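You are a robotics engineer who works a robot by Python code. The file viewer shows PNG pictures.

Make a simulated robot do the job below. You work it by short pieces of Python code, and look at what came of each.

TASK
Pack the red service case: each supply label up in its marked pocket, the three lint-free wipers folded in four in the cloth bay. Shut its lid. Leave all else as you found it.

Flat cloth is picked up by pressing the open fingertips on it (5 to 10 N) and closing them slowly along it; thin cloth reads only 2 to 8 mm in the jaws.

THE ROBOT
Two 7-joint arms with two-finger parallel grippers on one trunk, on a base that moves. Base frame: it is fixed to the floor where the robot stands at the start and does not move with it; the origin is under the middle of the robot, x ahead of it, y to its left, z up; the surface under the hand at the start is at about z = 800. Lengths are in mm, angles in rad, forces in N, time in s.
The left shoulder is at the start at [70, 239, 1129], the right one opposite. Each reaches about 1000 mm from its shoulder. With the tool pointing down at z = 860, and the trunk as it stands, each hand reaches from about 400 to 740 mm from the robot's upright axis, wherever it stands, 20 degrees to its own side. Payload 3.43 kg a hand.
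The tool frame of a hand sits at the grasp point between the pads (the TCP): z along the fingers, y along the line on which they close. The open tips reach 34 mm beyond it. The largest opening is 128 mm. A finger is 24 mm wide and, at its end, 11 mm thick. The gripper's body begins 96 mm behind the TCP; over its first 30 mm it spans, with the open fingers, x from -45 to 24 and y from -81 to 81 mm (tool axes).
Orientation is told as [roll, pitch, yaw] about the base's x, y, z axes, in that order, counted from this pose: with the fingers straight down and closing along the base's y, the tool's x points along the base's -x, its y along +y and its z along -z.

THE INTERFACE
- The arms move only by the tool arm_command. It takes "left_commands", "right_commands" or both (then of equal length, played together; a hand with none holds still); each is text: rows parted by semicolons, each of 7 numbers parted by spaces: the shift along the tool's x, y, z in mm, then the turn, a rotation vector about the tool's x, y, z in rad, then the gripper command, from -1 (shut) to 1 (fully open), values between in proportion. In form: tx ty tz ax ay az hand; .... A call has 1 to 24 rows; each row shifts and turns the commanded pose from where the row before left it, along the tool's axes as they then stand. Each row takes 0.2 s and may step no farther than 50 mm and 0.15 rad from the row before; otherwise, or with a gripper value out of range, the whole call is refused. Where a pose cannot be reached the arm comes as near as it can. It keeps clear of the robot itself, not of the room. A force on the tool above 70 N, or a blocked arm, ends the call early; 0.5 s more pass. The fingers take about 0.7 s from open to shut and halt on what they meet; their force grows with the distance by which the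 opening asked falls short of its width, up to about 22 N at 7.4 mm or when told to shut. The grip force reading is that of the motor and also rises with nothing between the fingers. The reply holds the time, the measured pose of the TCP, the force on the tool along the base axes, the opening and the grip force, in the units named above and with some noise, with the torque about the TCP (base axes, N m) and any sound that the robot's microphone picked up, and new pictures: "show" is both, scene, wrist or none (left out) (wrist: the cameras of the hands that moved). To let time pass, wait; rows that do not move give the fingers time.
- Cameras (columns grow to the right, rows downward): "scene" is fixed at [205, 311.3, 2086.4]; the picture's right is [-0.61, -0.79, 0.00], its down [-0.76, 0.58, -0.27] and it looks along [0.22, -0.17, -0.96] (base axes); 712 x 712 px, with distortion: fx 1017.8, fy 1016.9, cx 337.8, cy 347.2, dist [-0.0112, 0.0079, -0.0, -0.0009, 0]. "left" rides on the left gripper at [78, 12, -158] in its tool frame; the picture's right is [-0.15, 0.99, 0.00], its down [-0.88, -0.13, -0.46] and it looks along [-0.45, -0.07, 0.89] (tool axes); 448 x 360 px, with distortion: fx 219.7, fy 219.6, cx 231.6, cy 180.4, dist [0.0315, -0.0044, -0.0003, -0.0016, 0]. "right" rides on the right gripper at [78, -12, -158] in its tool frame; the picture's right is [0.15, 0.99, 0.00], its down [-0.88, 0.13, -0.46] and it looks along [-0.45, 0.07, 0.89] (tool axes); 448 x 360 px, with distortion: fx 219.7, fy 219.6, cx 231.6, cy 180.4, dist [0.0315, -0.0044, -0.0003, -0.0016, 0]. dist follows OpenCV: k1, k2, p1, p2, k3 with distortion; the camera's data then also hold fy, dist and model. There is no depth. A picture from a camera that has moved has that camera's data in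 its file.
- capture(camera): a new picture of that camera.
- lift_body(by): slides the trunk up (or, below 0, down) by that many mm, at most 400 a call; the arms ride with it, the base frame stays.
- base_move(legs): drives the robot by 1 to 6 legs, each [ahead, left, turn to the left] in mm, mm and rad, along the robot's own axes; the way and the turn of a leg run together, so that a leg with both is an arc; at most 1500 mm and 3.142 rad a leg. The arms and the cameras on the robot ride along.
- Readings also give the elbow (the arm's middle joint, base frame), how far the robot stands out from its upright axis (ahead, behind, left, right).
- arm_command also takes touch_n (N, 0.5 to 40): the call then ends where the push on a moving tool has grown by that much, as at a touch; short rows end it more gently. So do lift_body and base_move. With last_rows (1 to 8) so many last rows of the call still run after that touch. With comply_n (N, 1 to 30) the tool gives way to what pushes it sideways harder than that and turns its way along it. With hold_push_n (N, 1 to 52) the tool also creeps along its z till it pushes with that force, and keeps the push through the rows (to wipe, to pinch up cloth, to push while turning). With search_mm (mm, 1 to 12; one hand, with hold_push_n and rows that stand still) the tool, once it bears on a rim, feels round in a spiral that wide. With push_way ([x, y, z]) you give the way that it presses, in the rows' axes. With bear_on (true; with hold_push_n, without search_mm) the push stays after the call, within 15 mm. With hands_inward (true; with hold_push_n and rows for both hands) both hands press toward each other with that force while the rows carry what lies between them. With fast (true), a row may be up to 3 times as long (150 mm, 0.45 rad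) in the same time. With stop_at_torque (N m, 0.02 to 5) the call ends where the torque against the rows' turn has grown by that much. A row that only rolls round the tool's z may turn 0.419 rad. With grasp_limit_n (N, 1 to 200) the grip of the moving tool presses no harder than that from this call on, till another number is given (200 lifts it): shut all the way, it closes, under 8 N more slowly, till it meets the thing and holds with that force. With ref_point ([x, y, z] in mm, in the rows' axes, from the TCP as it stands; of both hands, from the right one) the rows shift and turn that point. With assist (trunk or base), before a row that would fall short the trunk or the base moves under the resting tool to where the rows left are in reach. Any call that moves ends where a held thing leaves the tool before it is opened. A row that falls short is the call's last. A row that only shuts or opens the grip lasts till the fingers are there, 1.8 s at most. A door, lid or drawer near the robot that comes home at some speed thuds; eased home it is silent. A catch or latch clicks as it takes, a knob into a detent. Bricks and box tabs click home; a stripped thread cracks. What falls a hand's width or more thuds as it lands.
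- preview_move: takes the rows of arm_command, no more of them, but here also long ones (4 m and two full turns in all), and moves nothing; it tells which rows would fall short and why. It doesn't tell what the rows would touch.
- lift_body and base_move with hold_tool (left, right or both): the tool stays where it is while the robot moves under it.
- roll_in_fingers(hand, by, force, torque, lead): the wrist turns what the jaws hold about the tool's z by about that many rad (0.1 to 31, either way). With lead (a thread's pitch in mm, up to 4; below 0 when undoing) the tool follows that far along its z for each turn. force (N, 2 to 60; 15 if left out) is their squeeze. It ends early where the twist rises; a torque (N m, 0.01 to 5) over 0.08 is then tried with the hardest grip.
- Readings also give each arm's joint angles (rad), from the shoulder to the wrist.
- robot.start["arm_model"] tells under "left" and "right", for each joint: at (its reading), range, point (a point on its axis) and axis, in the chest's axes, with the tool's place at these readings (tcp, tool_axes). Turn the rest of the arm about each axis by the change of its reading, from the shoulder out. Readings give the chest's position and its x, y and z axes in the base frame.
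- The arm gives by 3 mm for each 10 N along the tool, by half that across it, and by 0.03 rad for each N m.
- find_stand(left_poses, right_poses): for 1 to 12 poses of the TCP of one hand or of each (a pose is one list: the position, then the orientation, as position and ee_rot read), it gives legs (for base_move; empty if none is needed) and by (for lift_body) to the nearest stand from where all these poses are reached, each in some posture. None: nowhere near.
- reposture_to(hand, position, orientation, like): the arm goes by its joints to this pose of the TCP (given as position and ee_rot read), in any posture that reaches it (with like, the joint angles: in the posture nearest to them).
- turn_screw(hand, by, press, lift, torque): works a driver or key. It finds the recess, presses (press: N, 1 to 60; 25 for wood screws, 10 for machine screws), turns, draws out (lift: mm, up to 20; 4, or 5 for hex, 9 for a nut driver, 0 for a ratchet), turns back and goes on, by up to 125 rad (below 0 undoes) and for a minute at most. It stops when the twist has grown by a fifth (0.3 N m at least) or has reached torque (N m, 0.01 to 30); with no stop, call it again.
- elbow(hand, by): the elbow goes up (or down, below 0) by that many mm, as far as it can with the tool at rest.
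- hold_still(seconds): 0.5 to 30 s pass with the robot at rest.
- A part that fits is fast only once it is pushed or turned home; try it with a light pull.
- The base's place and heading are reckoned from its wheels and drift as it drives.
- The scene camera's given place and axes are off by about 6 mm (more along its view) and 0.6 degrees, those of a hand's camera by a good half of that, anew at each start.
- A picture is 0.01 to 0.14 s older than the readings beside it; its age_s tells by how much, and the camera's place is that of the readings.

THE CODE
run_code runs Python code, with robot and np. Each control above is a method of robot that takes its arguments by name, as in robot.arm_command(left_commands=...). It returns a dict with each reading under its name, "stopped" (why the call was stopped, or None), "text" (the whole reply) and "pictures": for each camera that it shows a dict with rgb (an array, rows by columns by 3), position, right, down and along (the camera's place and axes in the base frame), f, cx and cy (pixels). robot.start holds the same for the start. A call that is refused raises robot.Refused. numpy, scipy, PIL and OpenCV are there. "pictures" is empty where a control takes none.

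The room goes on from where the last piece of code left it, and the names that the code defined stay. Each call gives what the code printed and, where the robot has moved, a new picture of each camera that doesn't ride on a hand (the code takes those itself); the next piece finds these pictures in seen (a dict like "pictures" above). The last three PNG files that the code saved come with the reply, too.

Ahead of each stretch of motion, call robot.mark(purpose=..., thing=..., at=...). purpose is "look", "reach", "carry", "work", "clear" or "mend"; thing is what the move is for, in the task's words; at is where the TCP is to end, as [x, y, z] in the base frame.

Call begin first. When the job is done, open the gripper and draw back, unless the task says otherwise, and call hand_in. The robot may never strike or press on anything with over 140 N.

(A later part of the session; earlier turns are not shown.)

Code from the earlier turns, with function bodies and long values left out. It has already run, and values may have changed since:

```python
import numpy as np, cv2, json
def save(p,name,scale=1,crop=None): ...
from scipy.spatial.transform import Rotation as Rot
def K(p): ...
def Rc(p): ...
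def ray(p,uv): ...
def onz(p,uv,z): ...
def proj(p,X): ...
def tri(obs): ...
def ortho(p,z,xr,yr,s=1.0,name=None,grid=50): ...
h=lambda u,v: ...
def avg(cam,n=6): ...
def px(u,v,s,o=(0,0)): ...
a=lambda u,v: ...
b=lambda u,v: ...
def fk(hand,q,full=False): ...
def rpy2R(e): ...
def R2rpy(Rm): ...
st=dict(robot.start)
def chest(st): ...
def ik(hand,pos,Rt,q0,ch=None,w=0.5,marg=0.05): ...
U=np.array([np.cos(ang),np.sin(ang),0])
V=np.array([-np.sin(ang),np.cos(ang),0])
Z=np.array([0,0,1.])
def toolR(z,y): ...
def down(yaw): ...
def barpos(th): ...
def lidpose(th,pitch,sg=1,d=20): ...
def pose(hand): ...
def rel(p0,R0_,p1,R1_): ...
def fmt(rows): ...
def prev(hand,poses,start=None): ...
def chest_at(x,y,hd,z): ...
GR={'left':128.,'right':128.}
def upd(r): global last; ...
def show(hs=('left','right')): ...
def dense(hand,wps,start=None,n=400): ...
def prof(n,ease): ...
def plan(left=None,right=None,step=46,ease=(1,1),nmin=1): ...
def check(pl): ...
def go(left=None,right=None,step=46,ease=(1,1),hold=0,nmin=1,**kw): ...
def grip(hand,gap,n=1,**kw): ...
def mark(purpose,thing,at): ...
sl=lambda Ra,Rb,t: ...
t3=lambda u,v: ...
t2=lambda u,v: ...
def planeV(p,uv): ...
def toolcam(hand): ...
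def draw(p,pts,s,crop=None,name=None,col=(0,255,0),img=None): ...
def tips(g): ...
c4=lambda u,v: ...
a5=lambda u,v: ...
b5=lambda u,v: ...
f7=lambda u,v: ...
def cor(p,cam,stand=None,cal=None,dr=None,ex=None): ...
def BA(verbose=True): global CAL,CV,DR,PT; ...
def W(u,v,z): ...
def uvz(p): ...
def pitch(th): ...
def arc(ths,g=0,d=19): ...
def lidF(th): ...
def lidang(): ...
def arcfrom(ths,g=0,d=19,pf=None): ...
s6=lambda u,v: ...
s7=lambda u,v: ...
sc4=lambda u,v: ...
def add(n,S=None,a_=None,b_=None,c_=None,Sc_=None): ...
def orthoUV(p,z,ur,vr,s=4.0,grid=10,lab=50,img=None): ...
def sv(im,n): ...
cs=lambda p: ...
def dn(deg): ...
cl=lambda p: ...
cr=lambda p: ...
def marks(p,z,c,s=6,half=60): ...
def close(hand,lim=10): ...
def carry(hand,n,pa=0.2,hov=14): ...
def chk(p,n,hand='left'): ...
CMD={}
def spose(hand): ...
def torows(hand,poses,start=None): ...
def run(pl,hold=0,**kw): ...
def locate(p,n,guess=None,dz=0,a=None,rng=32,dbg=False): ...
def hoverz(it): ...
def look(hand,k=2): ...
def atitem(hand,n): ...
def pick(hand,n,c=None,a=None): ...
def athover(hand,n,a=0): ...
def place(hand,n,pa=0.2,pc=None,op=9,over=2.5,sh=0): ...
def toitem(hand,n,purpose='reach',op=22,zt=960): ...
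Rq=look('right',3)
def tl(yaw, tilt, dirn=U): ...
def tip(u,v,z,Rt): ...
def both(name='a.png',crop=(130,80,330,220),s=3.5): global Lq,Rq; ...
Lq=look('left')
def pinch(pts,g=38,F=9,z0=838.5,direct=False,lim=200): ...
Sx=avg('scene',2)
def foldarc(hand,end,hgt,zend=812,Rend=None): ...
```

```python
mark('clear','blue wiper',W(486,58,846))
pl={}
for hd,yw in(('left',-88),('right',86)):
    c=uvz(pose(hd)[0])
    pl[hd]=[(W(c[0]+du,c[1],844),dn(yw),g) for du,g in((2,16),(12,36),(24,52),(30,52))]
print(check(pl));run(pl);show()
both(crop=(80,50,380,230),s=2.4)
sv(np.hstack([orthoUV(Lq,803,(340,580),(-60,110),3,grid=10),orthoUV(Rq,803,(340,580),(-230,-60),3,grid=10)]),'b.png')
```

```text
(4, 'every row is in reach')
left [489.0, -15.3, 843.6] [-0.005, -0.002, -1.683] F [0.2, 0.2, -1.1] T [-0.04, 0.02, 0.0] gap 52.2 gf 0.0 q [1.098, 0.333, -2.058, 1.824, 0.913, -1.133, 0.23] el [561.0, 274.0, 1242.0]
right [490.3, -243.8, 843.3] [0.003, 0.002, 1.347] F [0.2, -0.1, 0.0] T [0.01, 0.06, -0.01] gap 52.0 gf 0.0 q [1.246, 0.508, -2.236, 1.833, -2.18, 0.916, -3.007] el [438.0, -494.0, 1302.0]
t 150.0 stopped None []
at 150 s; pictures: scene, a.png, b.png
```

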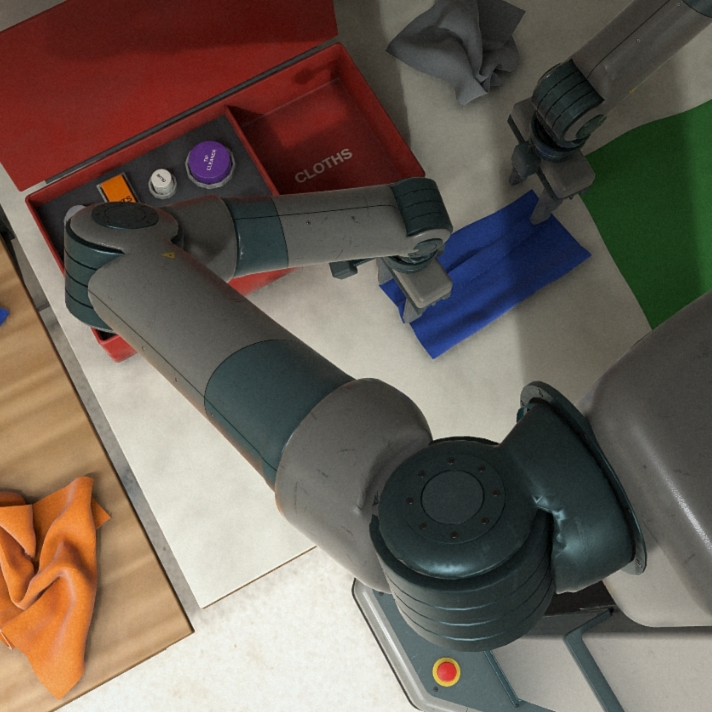

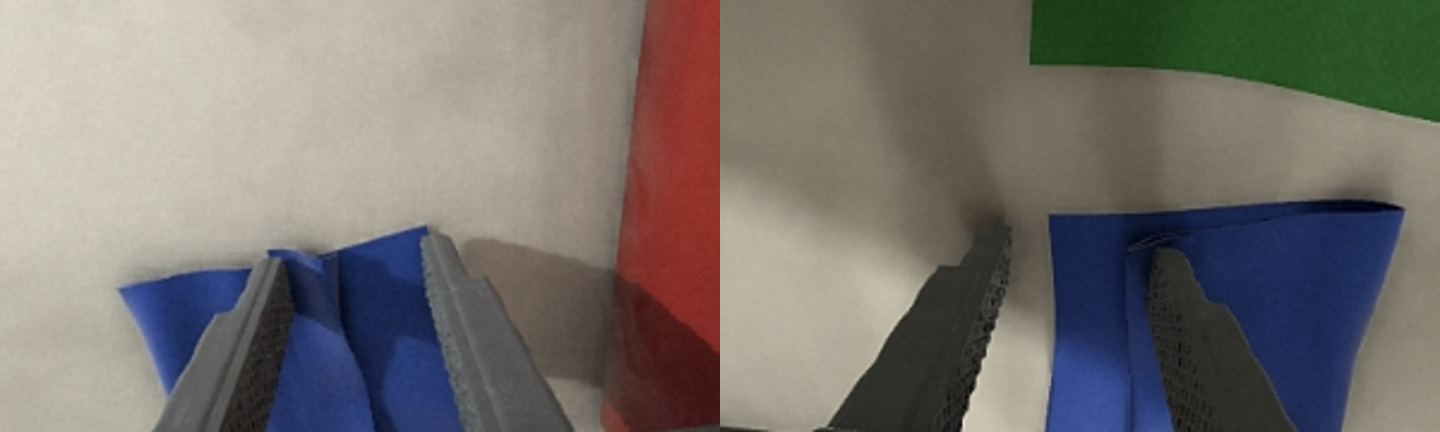

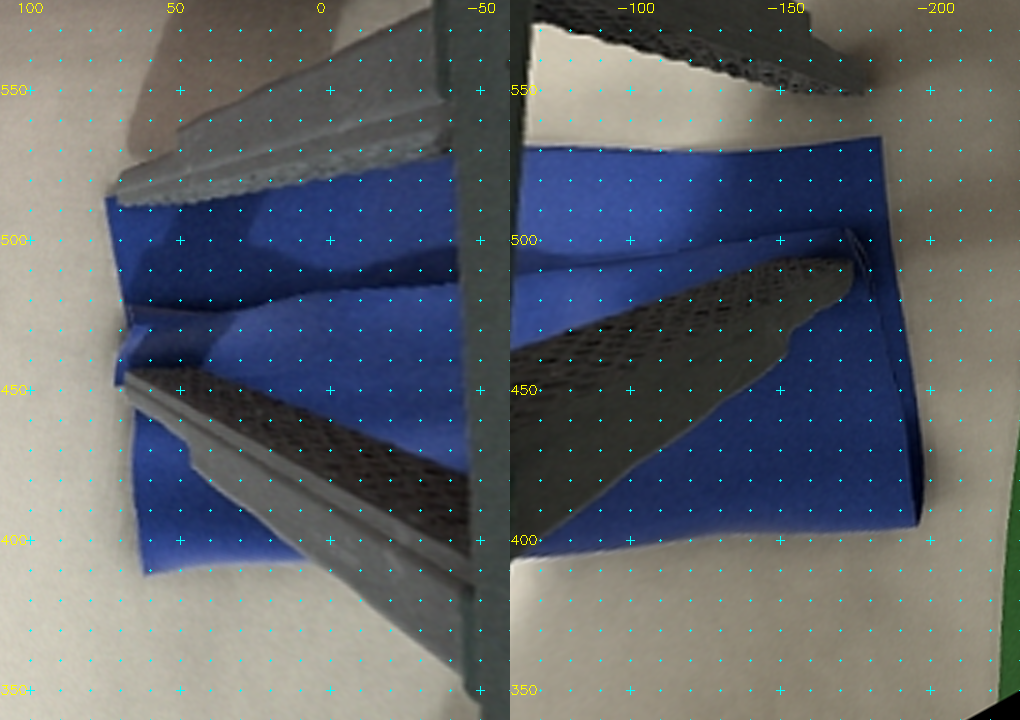

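```python
mark('work','blue wiper',W(530,58,840))
pl={}
for hd,yw,D in(('left',-88,54),('right',82,44)):
    c=uvz(pose(hd)[0])
    pl[hd]=[(W(c[0],c[1],839.5),dn(yw+(4 if hd=='right' else 0)),52)]*2+[(W(c[0]+D*f,c[1],839.5),dn(yw+(4*(1-f) if hd=='right' else 0)),52) for f in np.linspace(0,1,7)[1:]]
print(check(pl));run(pl);show()
both(crop=(80,50,380,230),s=2.4)
sv(np.hstack([orthoUV(Lq,803,(340,580),(-60,110),3,grid=10),orthoUV(Rq,803,(340,580),(-230,-60),3,grid=10)]),'b.png')
```

```text
(8, 'every row is in reach')
left [542.1, -23.6, 839.6] [0.002, 0.002, -1.691] F [-0.2, 0.6, -0.7] T [-0.14, -0.05, 0.0] gap 52.2 gf 0.0 q [1.131, 0.316, -2.037, 1.688, 1.011, -1.079, 0.087] el [568.0, 265.0, 1253.0]
right [532.8, -249.9, 839.9] [-0.002, -0.004, 1.286] F [-0.2, -0.1, 0.3] T [0.02, 0.0, -0.01] gap 52.0 gf 0.0 q [1.332, 0.431, -2.34, 1.717, -2.053, 0.782, -3.004] el [464.0, -470.0, 1327.0]
t 152.1 stopped None []
at 152 s; pictures: scene, a.png, b.png
```

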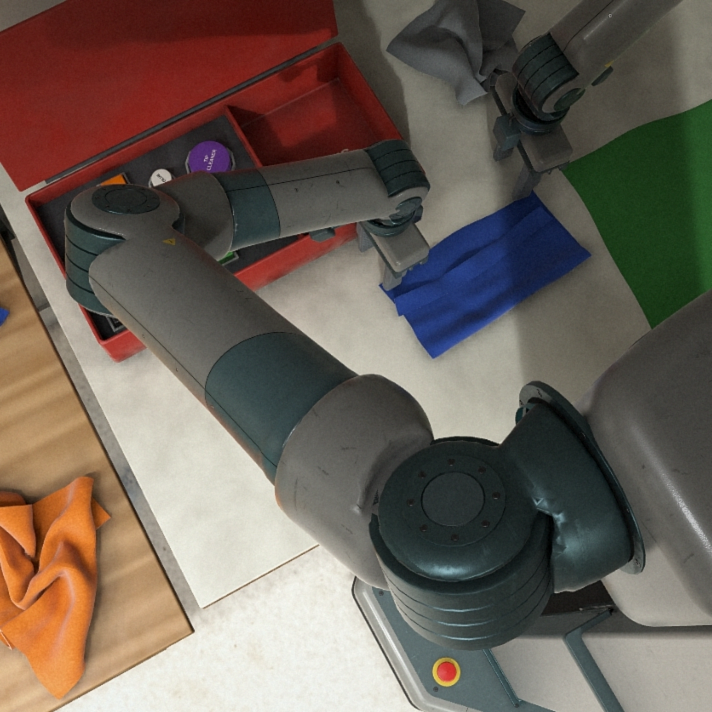

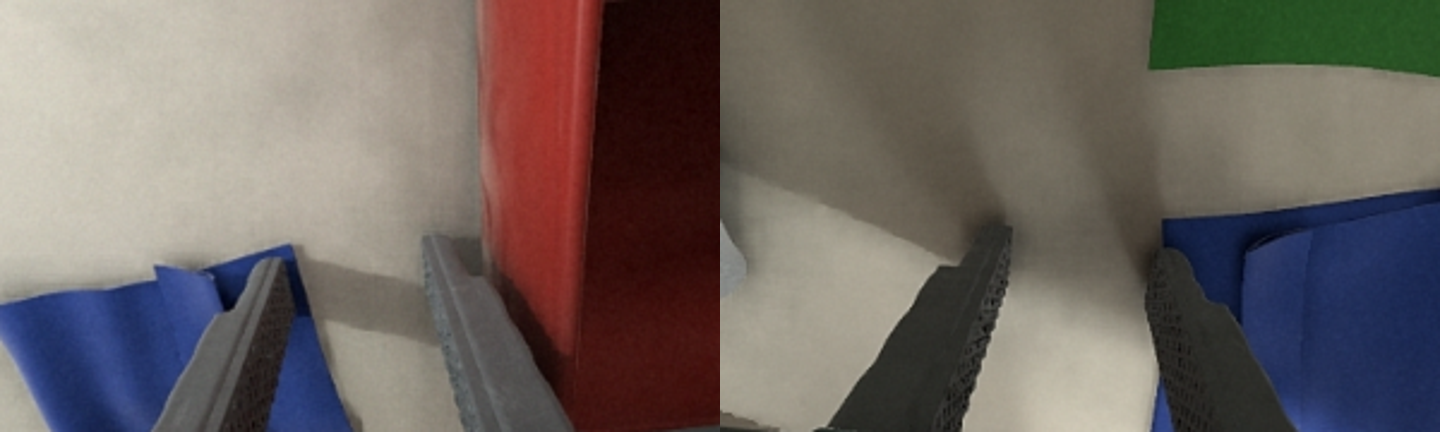

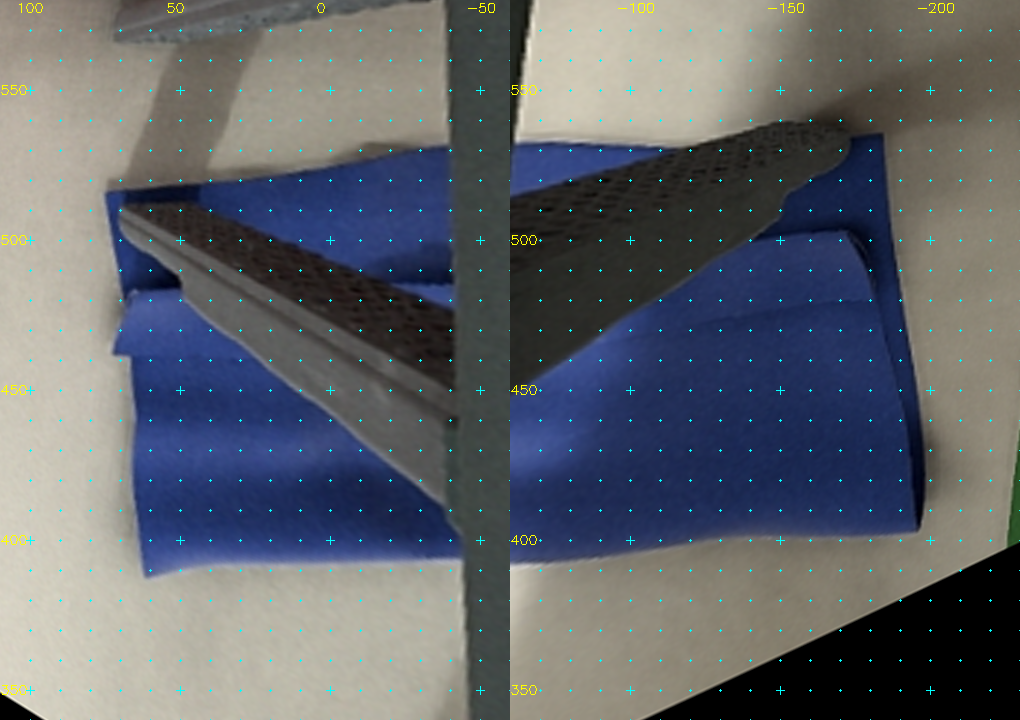

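```python
def wpos(hand,q):
    cp,cR=chest(st);p,Rt,pts=fk(hand,q,True);return cp+cR@p,cR@Rt,[cp+cR@x for x in pts]
pa_,Ra_=W(560,-166,915),dn(80)
qa,e=ik('right',pa_,Ra_,st['right_joint angles'],marg=0);print(qa.round(2),e)
pb_,Rb_=W(440,-177,915),dn(90)
qb,e=ik('right',pb_,Rb_,[1.25,0.5,-2.2,2.0,0.9,-1.0,0.2]);print(qb.round(2),e)
for f in np.linspace(0,1,9):
    p,Rt,pts=wpos('right',qa+(qb-qa)*f);print(round(f,2),'tip',uvz(p+Rt[:,2]*34),'z',uvz(Rt[:,2]*100),'cam',uvz(p+Rt@np.array([90,-12,-158])),'elb',uvz(pts[3]))
```

```text
[ 1.46  0.48 -2.32  1.88 -1.99  0.87 -2.94] 0.0002858846441937251
[ 1.29  0.61 -2.24  2.19  0.83 -1.1   0.27] 0.0005310431484805762
0.0 tip [ 560. -166.  881.] z [   0.    0. -100.] cam [ 556.2 -256.7 1073. ] elb [ 535.7 -414.6 1378.9]
0.12 tip [477.9 -91.  897.8] z [-24.6  28.1 -92.8] cam [ 466.1 -213.7 1070.8] elb [ 531.4 -420.9 1371.2]
0.25 tip [442.3 -18.3 939. ] z [-32.1  55.4 -76.8] cam [ 417.9 -143.4 1108.9] elb [ 526.9 -427.  1363.7]
0.38 tip [453.   34.1 978.2] z [-22.4  75.3 -61.9] cam [ 435.   -79.7 1156.6] elb [ 522.1 -433.2 1356.4]
0.5 tip [492.3  53.1 993.7] z [ -2.3  82.8 -56. ] cam [ 499.2  -55.  1176.4] elb [ 517.  -439.2 1349.3]
0.62 tip [531.7  34.  977.5] z [ 17.9  76.3 -62.2] cam [ 562.1  -81.9 1152.8] elb [ 511.8 -445.3 1342.4]
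0.75 tip [543.7 -18.9 938.2] z [ 27.8  57.2 -77.2] cam [ 577.6 -146.5 1104.6] elb [ 506.3 -451.2 1335.6]
0.88 tip [512.3 -94.1 897.5] z [ 21.5  30.  -92.9] cam [ 532.7 -218.  1068.8] elb [ 500.6 -457.2 1329.1]
1.0 tip [ 440. -177.  881.] z [  -0.    0. -100.] cam [ 452. -267. 1073.] elb [ 494.7 -463.  1322.9]
at 152 s; pictures: none, as the robot has not moved
```

```python
def pair(c,s,phi=90,splay=0,lean=0,rin=False,g=None):
    # c: (u,v,z of the fingertips); phi: direction from right to left hand; lean>0: wrists lean toward n (e turned by +90 deg)
    e=U*np.cos(np.radians(phi))+V*np.sin(np.radians(phi));n=np.cross(Z,e);out={}
    Rl=Rot.from_rotvec(np.cross(Z,n)*np.radians(lean)).as_matrix()
    for hd,sg in(('left',1),('right',-1)):
        Rt=dn(phi-180) if (hd=='left' or rin) else dn(phi)
        Rt=Rl@Rot.from_rotvec(np.cross(Z,e*sg)*np.radians(splay)).as_matrix()@Rt
        out[hd]=(W(*c)+e*s*sg-Rt[:,2]*34,Rt,g)
    return out
seq=[pair((426,-66,802),111,rin=True),pair((540,-66,930),111,rin=True),pair((415,-66,810),111,rin=True,lean=10),
 pair((460,-66,830),60,135,5,rin=False),pair((460,-66,802),52,180,10),pair((470,-60,930),52,175,10),pair((550,0,1025),52,140,10,5),pair((700,57,1025),52,100,10,10),pair((770,57,930),52,90,10,12),pair((640,57,815),52,90,10,12)]
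q={'left':np.array(st['left_joint angles']),'right':np.array([1.15,.55,-2.2,2.0,-2.4,1.05,0.3])}
for s_ in seq:
    o=[]
    for hd in q:
        q[hd],e=ik(hd,s_[hd][0],s_[hd][1],q[hd],marg=.02);o+=[round(e,1),q[hd].round(2)]
    print(*o)
```

```text
0.0 [ 1.03  0.3  -2.08  1.9   0.8  -1.2   0.32] 0.0 [ 1.13  0.58 -2.24  2.03 -2.43  1.04  0.26]
0.0 [ 1.28  0.36 -1.91  1.92  1.14 -1.26  0.11] 0.0 [ 1.43  0.63 -2.13  2.04 -2.01  1.07 -0.01]
0.0 [ 0.94  0.31 -2.07  2.01  0.54 -1.39  0.46] 0.0 [ 1.    0.63 -2.18  2.14 -2.74  1.23  0.37]
0.0 [ 0.79  0.27 -1.76  1.94  0.65 -1.47  0.99] 0.0 [ 0.74  0.56 -1.46  1.86 -2.26  1.4   2.08]
0.0 [ 0.54  0.14 -1.6   1.81  0.36 -1.65  1.64] 0.0 [ 0.85  0.39 -1.6   1.61 -2.1   1.37  1.28]
0.0 [ 0.66  0.14 -1.51  2.1   0.54 -1.92  1.63] 0.0 [ 0.99  0.45 -1.51  1.86 -1.95  1.55  1.48]
0.0 [ 0.97  0.39 -1.42  2.25  0.87 -1.82  1.  ] 0.0 [ 1.05  0.46 -1.3   1.88 -1.89  1.57  2.02]
0.0 [ 1.12  0.59 -1.38  1.84  1.06 -1.4  -0.18] 0.0 [ 1.04  0.32 -1.21  1.63 -2.12  1.51  2.54]
0.0 [ 1.06  0.48 -1.43  1.43  1.06 -1.15 -0.61] 0.0 [ 0.97  0.23 -1.24  1.31 -2.25  1.3   2.54]
0.0 [ 0.81  0.55 -1.49  1.63  0.76 -1.06 -0.38] 0.0 [ 0.71  0.31 -1.33  1.53 -2.5   1.23  2.73]
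at 152 s; pictures: none, as the robot has not moved
```

```python
mark('mend','blue wiper',W(418,45,837))
cL=uvz(pose('left')[0]);cR=uvz(pose('right')[0])
go([(W(cL[0]-5,cL[1],868),dn(-88),48),(W(470,52,885),dn(-89),40),(W(418,45,862),dn(-90),38)],
   [(W(cR[0]-5,cR[1],868),dn(65),48),(W(480,-174,885),dn(-5),40),(W(434,-177,872),dn(-75),38),(W(430,-177,862),dn(-90),38)]);show()
Lq=look('left');Rq=look('right')
sv(np.hstack([orthoUV(Lq,803,(340,580),(-60,110),3,grid=10),orthoUV(Rq,803,(340,580),(-260,-60),3,grid=10)]),'b.png');save(Rq,'a.png',2)
```

```text
left [419.5, -20.0, 862.2] [0.0, 0.003, -1.721] F [1.2, 0.4, -1.0] T [-0.07, 0.19, 0.01] gap 39.6 gf 0.1 q [1.061, 0.302, -2.079, 1.99, 0.815, -1.255, 0.384] el [554.0, 262.0, 1227.0]
right [397.5, -240.6, 862.3] [0.002, 0.002, -1.73] F [0.2, -0.3, 0.3] T [0.07, 0.07, 0.01] gap 37.2 gf 0.1 q [0.754, 0.735, -1.67, 2.096, -2.443, 1.36, -0.075] el [297.0, -550.0, 1194.0]
t 157.2 stopped None []
at 157 s; pictures: scene, b.png, a.png
```

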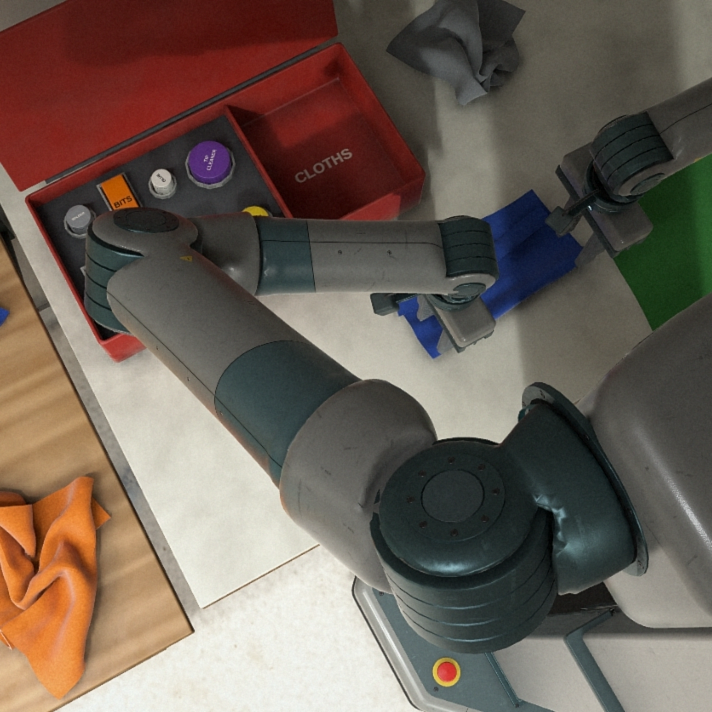

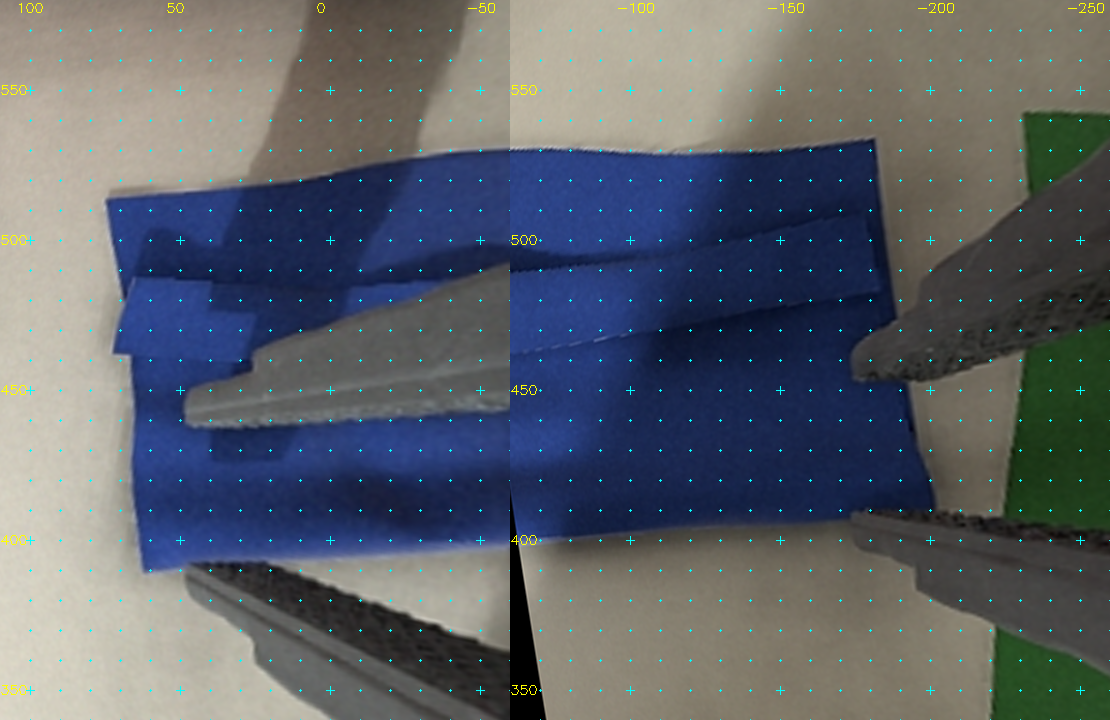

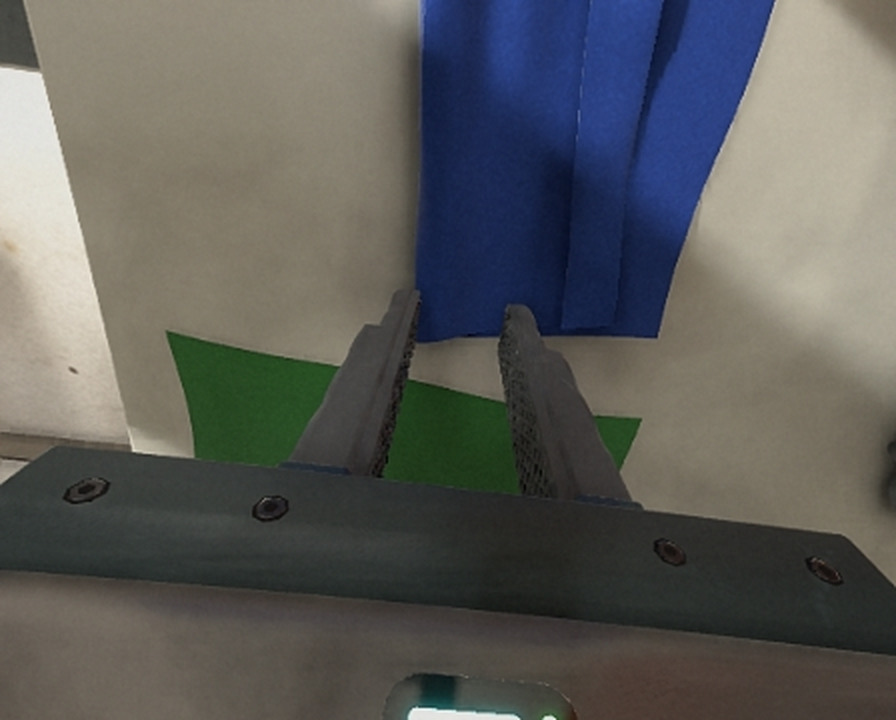

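```python
pinch({'left':(418,45,-90),'right':(432,-177,-90)},z0=840.5,direct=True)
both(crop=(130,90,330,230))
sv(np.hstack([orthoUV(Lq,803,(340,580),(-60,110),3,grid=10),orthoUV(Rq,803,(340,580),(-260,-60),3,grid=10)]),'b.png')
```

```text
left [420.2, -20.1, 836.6] [0.003, -0.002, -1.731] F [0.6, -0.9, 9.2] T [-0.04, 0.07, -0.01] gap 8.4 gf 3.8 q [1.025, 0.297, -2.091, 1.923, 0.784, -1.213, 0.349] el [546.0, 261.0, 1213.0]
right [400.5, -240.1, 836.4] [0.002, -0.002, -1.73] F [0.6, 0.7, 8.3] T [-0.01, -0.03, 0.0] gap 8.6 gf 3.0 q [0.738, 0.71, -1.689, 2.019, -2.461, 1.309, -0.093] el [298.0, -542.0, 1186.0]
t 167.4 stopped None []
left [418.3  44.4 836.6]
right [ 432.5 -176.   836.4]
at 167 s; pictures: scene, a.png, b.png
```

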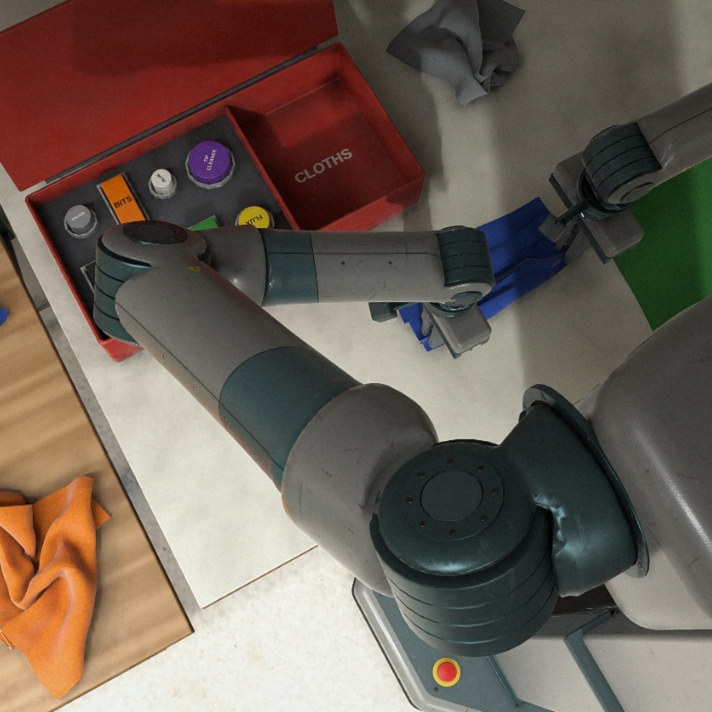

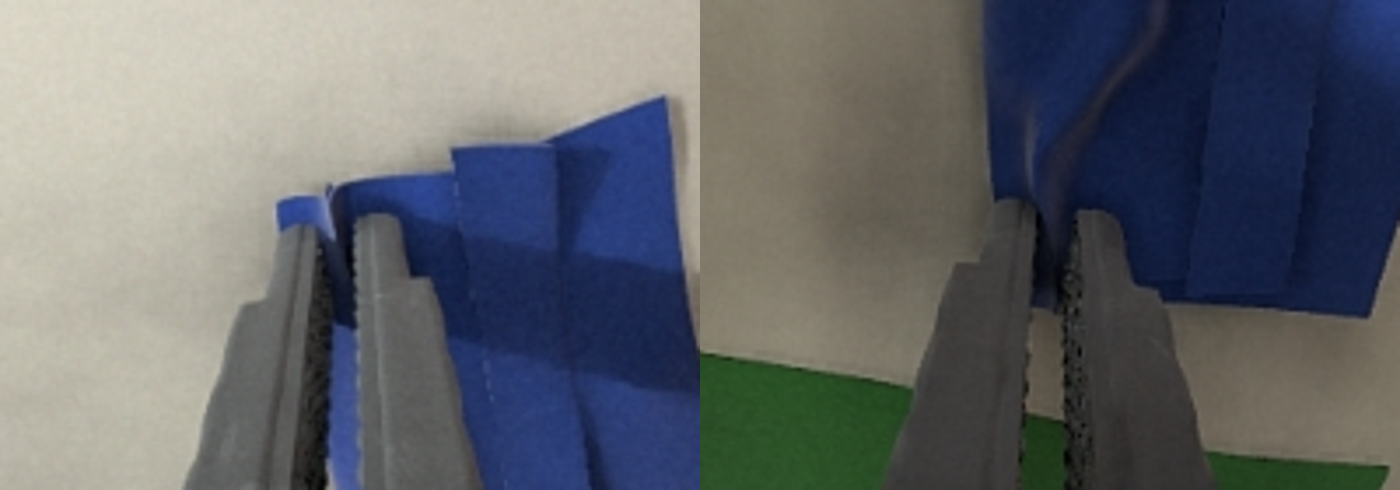

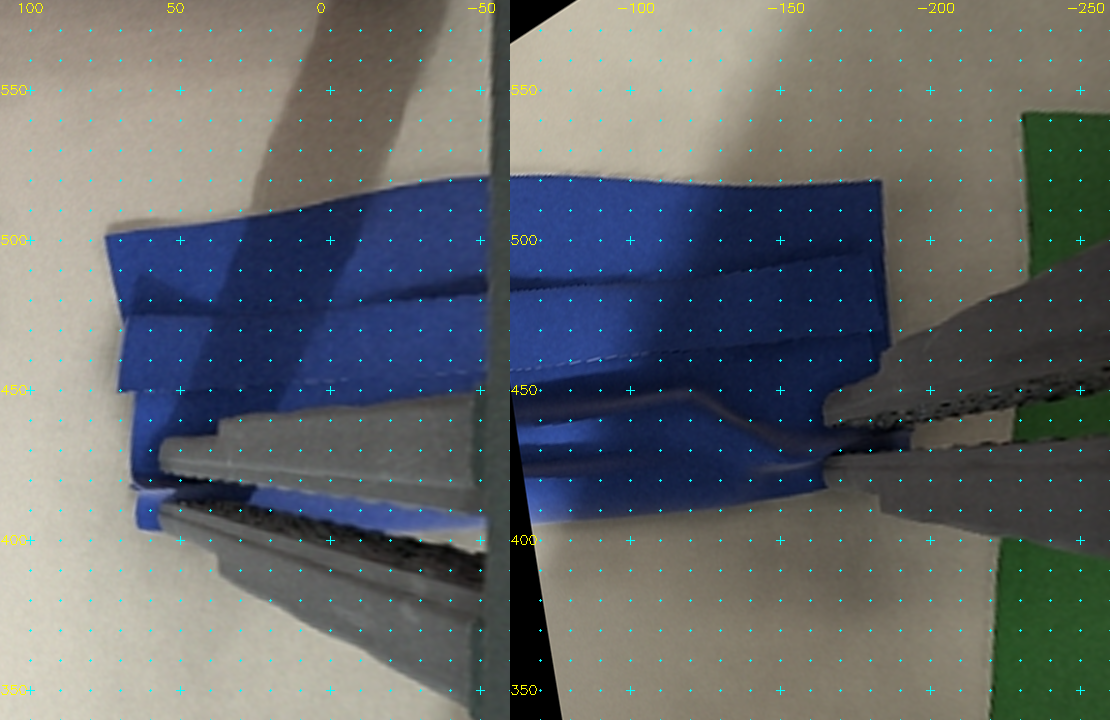

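```python
print(last['text'])
```

```text
time_s: 167.4
left_position: [420.2, -20.1, 836.6]
left_ee_rot: [0.003, -0.002, -1.731]
left_ft_force: [0.6, -0.9, 9.2]
left_mean force: [0.41, -0.28, 8.53]
left_torque: [-0.04, 0.07, -0.01]
left_finger_gap: 8.4
left_grip_force: 3.8
left_joint angles: [1.025, 0.297, -2.091, 1.923, 0.784, -1.213, 0.349]
left_elbow: [546.0, 261.0, 1213.0]
right_position: [400.5, -240.1, 836.4]
right_ee_rot: [0.002, -0.002, -1.73]
right_ft_force: [0.6, 0.7, 8.3]
right_mean force: [0.38, 0.34, 8.61]
right_torque: [-0.01, -0.03, 0.0]
right_finger_gap: 8.6
right_grip_force: 3.0
right_joint angles: [0.738, 0.71, -1.689, 2.019, -2.461, 1.309, -0.093]
right_elbow: [298.0, -542.0, 1186.0]
left joints allow a turn about the tool's z of: [3.665, -4.189]
right joints allow a turn about the tool's z of: [3.84, -3.491]
trunk travel left (down, up): [-924.0, 16.0]
robot x, y, heading: [79.0, -6.8, -0.153]
stands out: [510.0, 300.0, 410.0, 570.0]
chest position: [82.6, -8.1, 1443.9]
chest axes: [[0.9877, -0.1563, -0.0022], [0.1563, 0.9877, 0.0005], [0.0021, -0.0009, 1.0]]
at 167 s; pictures: none, as the robot has not moved
```

```python
def two(seq):
    return [s['left'] for s in seq],[s['right'] for s in seq]
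mark('mend','blue wiper',W(525,45,945))
go(*two([pair((440,-66,825),111,93,rin=True,g=0),pair((490,-66,875),111,91,rin=True,g=0),pair((528,-66,912),111,90,rin=True,g=0)]),step=28);show()
both(crop=(60,40,400,260),s=2.1)
```

```text
left [529.2, -34.5, 941.6] [-0.002, -0.003, -1.717] F [0.5, -0.4, -1.7] T [0.06, 0.07, -0.02] gap 2.4 gf 15.7 q [1.26, 0.349, -1.965, 1.918, 1.096, -1.223, 0.152] el [589.0, 275.0, 1307.0]
right [494.6, -255.7, 942.9] [-0.005, -0.002, -1.716] F [0.1, -0.3, -0.3] T [0.07, 0.05, -0.01] gap 2.6 gf 15.2 q [0.96, 0.721, -1.573, 2.039, -2.168, 1.429, -0.22] el [349.0, -553.0, 1248.0]
t 169.4 stopped None []
at 170 s; pictures: scene, a.png
```

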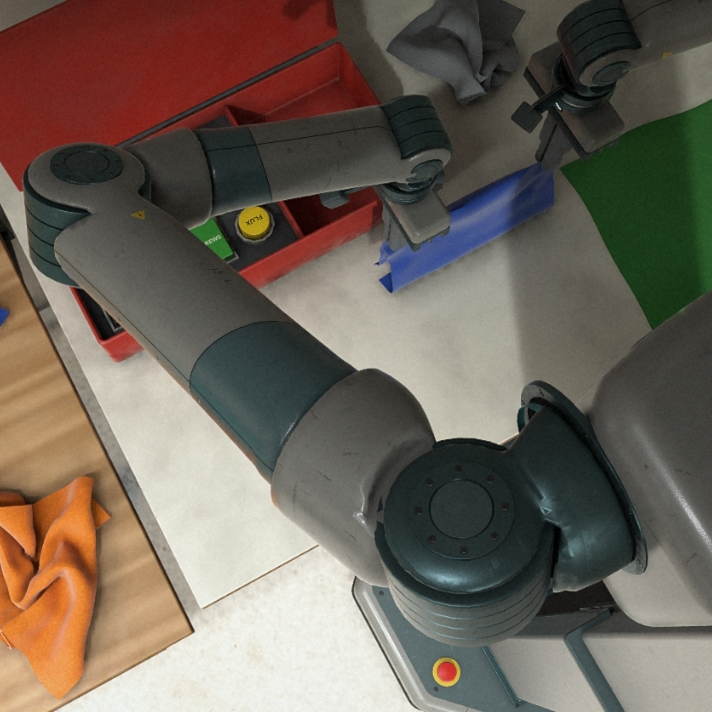

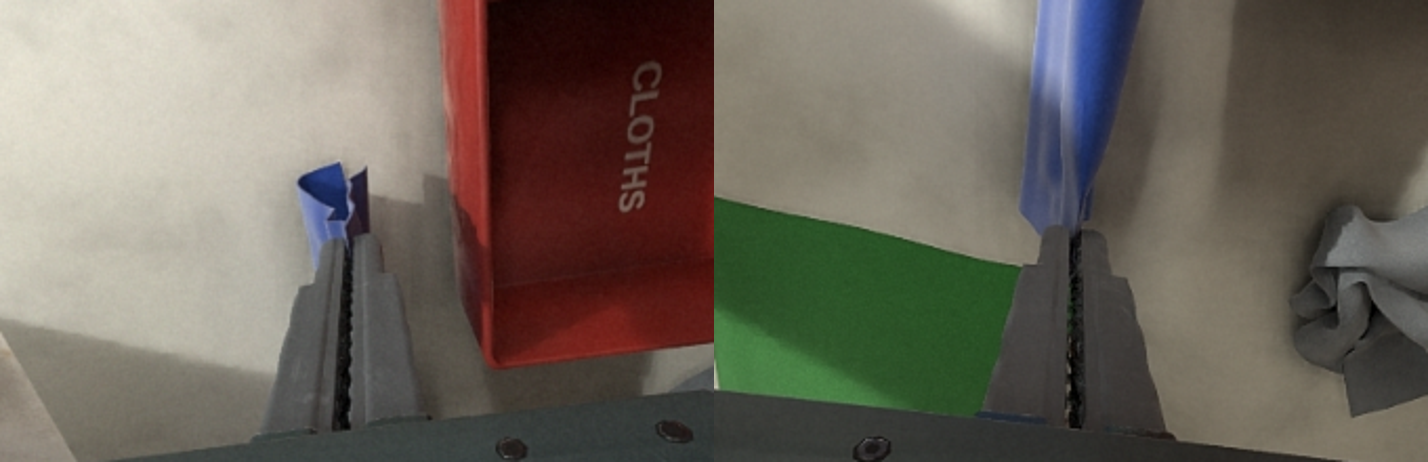

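```python
Lq=look('left',4);Rq=look('right',4);Sx=cs(avg('scene',4))
sv(np.hstack([draw(Lq,[],10,(185,100,255,180)),draw(Rq,[],10,(185,100,265,180))]),'a.png')
sv(draw(Sx,[],7,(365,140,575,305)),'b.png')
```

```text
at 170 s; pictures: a.png, b.png
```

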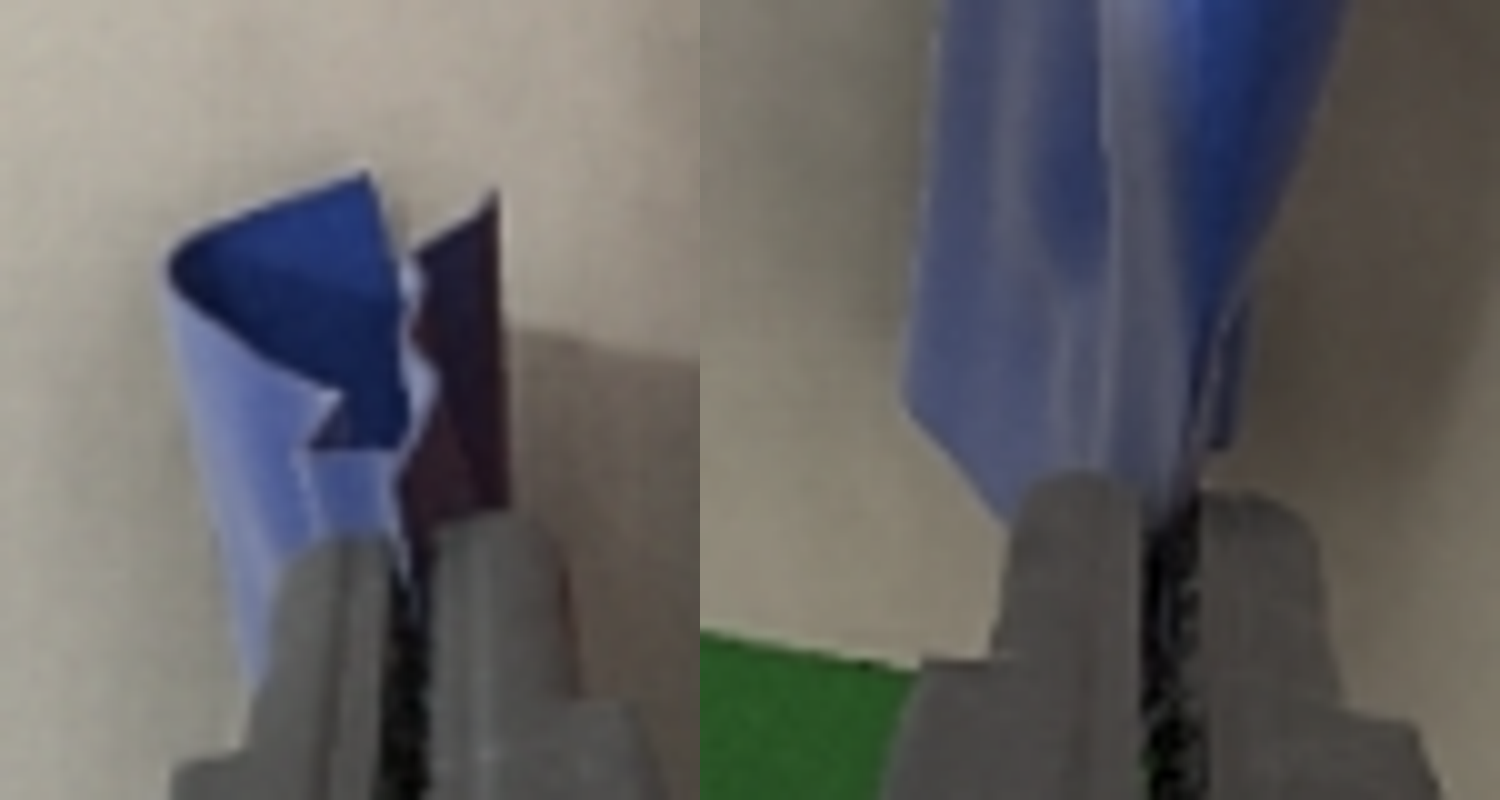

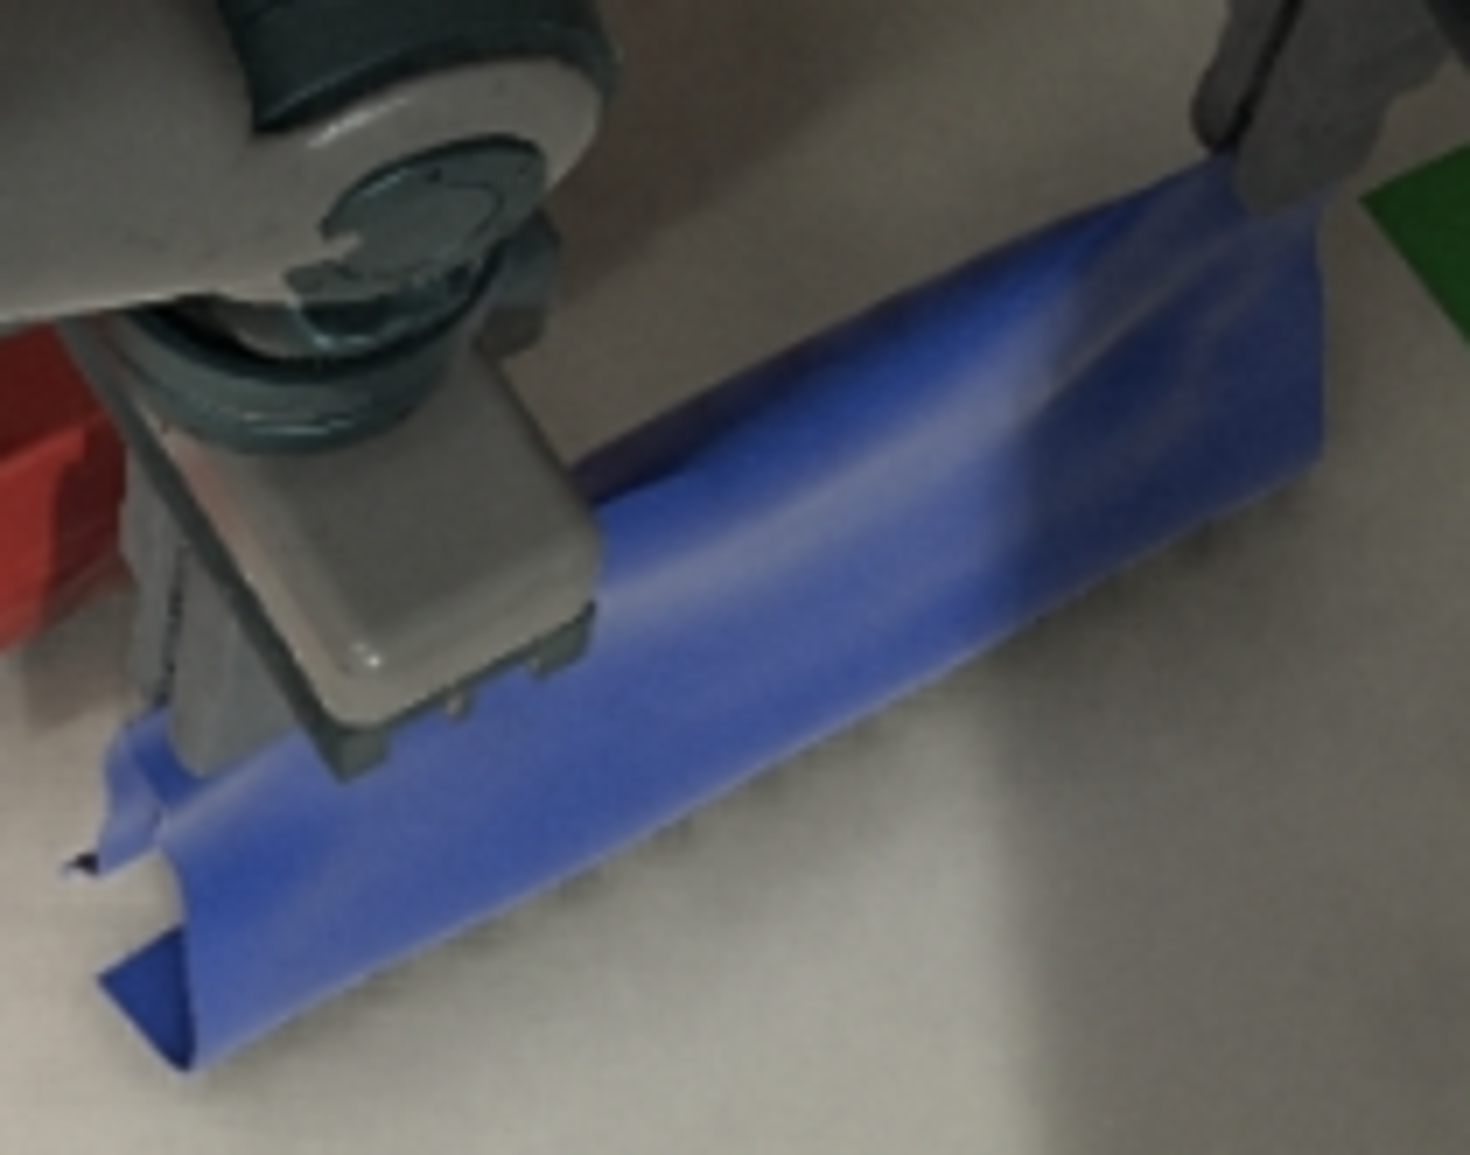

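```python
Eb=uvz(onz(Lq,px(368,175,10,(185,100)),801));print(Eb,uvz(onz(Sx,px(95,975,7,(365,140)),801)))
print('hem corner',uvz(tri([(Lq,px(497,190,10,(185,100))),(Sx,px(62,868,7,(365,140)))])[0]),'hem root',uvz(tri([(Lq,px(410,260,10,(185,100))),(Sx,px(100,872,7,(365,140)))])[0]))
```

```text
[521.7  70.1 801. ] [523.9  70.7 801. ]
hem corner [538.5  70.8 825.8] hem root [527.9  69.3 847. ]
at 170 s; pictures: none, as the robot has not moved
```

```python
mark('work','blue wiper',W(440,45,840))
go(*two([pair((526,-66,889),111,90.5,rin=True,g=0),pair((484,-66,850),111,91,rin=True,g=0),pair((446,-66,816),111,91.5,rin=True,g=0),pair((440,-66,806),111,91.5,rin=True,g=0)]),step=22);show()
Lq=look('left');Rq=look('right')
def o2(z=803,ur=(340,580),vl=(-60,110),vr=(-230,-60),name='b.png',s=3):
    sv(np.hstack([orthoUV(Lq,z,ur,vl,s,grid=10),orthoUV(Rq,z,ur,vr,s,grid=10)]),name)
o2()
```

```text
left [438.5, -22.6, 839.7] [0.0, 0.005, -1.707] F [0.6, 0.5, -0.8] T [-0.09, 0.09, 0.03] gap 2.4 gf 16.2 q [1.042, 0.3, -2.07, 1.897, 0.826, -1.204, 0.326] el [550.0, 262.0, 1220.0]
right [411.0, -242.8, 839.4] [0.005, 0.002, -1.707] F [0.3, -0.1, 0.5] T [0.05, 0.08, 0.02] gap 2.6 gf 14.1 q [0.759, 0.712, -1.693, 2.012, -2.443, 1.299, -0.124] el [303.0, -543.0, 1191.0]
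t 172.2 stopped None []
at 172 s; pictures: scene, b.png
```

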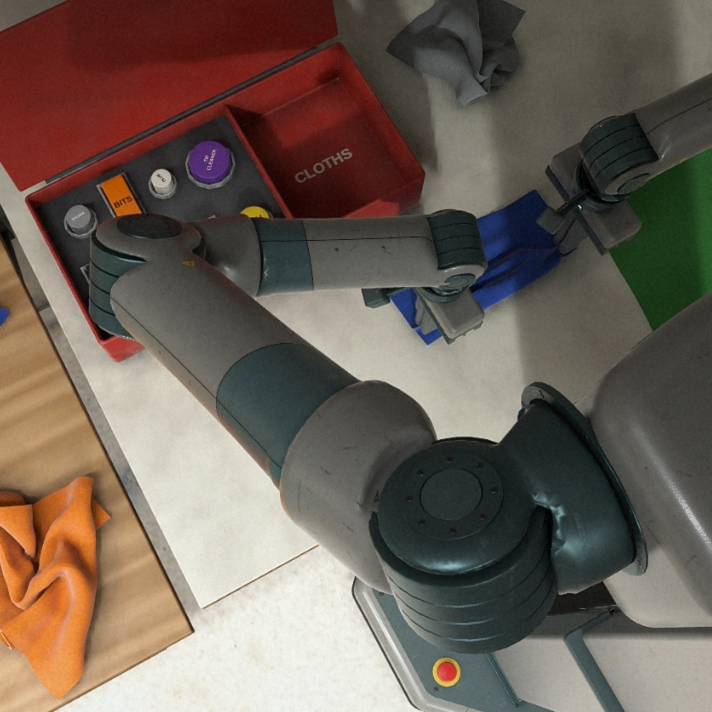

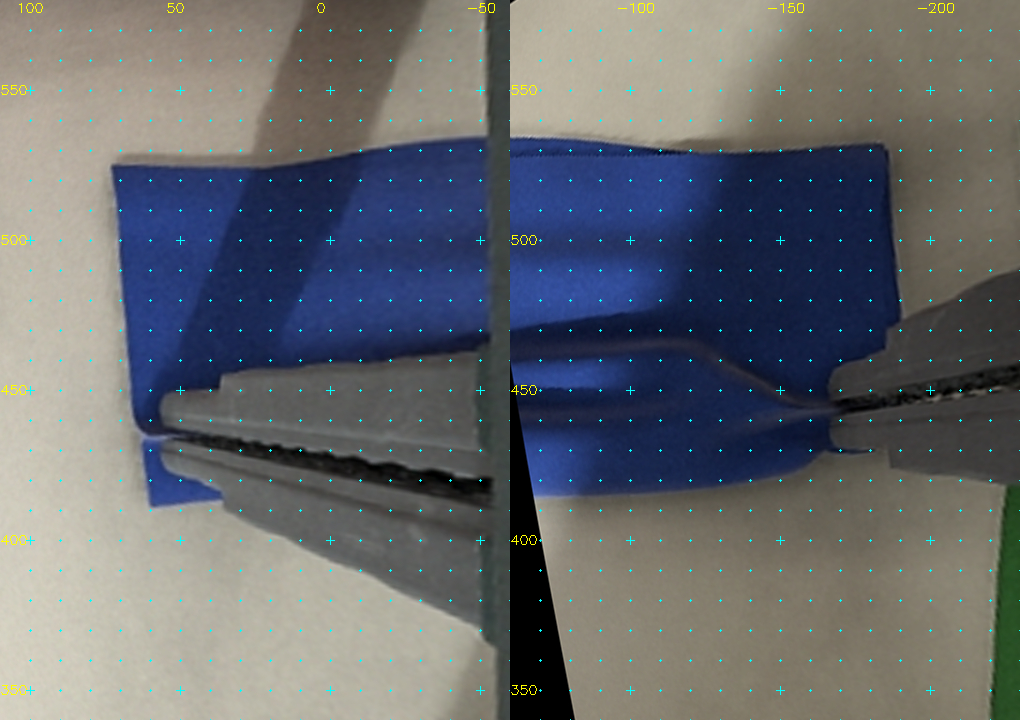

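```python
def spread(hands,d,g=36,F=2.5,n=4):
    rows={}
    for hd in hands:
        Rt=pose(hd)[1];g0=st[hd+'_finger_gap'];dd=Rt.T@W(*d,0)/n
        rows[hd+'_commands']=fmt([[0,0,0,0,0,0,-1]]*2+[np.r_[dd,0,0,0,(g0+(g-g0)*(i+1)/n)/64-1] for i in range(n)]+[[0,0,0,0,0,0,g/64-1]]);GR[hd]=g;CMD.pop(hd,None)
    upd(robot.arm_command(**rows,hold_push_n=F));show()
go(*two([pair((440,-66,803.5),111,91.5,rin=True,g=0)]))
spread(('left','right'),(-16,0))
Lq=look('left');Rq=look('right');o2()
```

```text
left [424.0, -19.8, 836.7] [-0.002, -0.002, -1.697] F [1.8, 0.3, 3.5] T [0.0, 0.02, -0.02] gap 36.4 gf 0.0 q [1.018, 0.307, -2.072, 1.918, 0.791, -1.216, 0.361] el [544.0, 265.0, 1211.0]
right [394.5, -239.7, 837.6] [-0.002, -0.002, -1.698] F [0.8, -0.1, 2.3] T [0.08, 0.05, -0.02] gap 35.2 gf 0.1 q [0.738, 0.714, -1.702, 2.037, -2.468, 1.312, -0.108] el [297.0, -543.0, 1186.0]
t 174.6 stopped None []
at 175 s; pictures: scene, b.png
```

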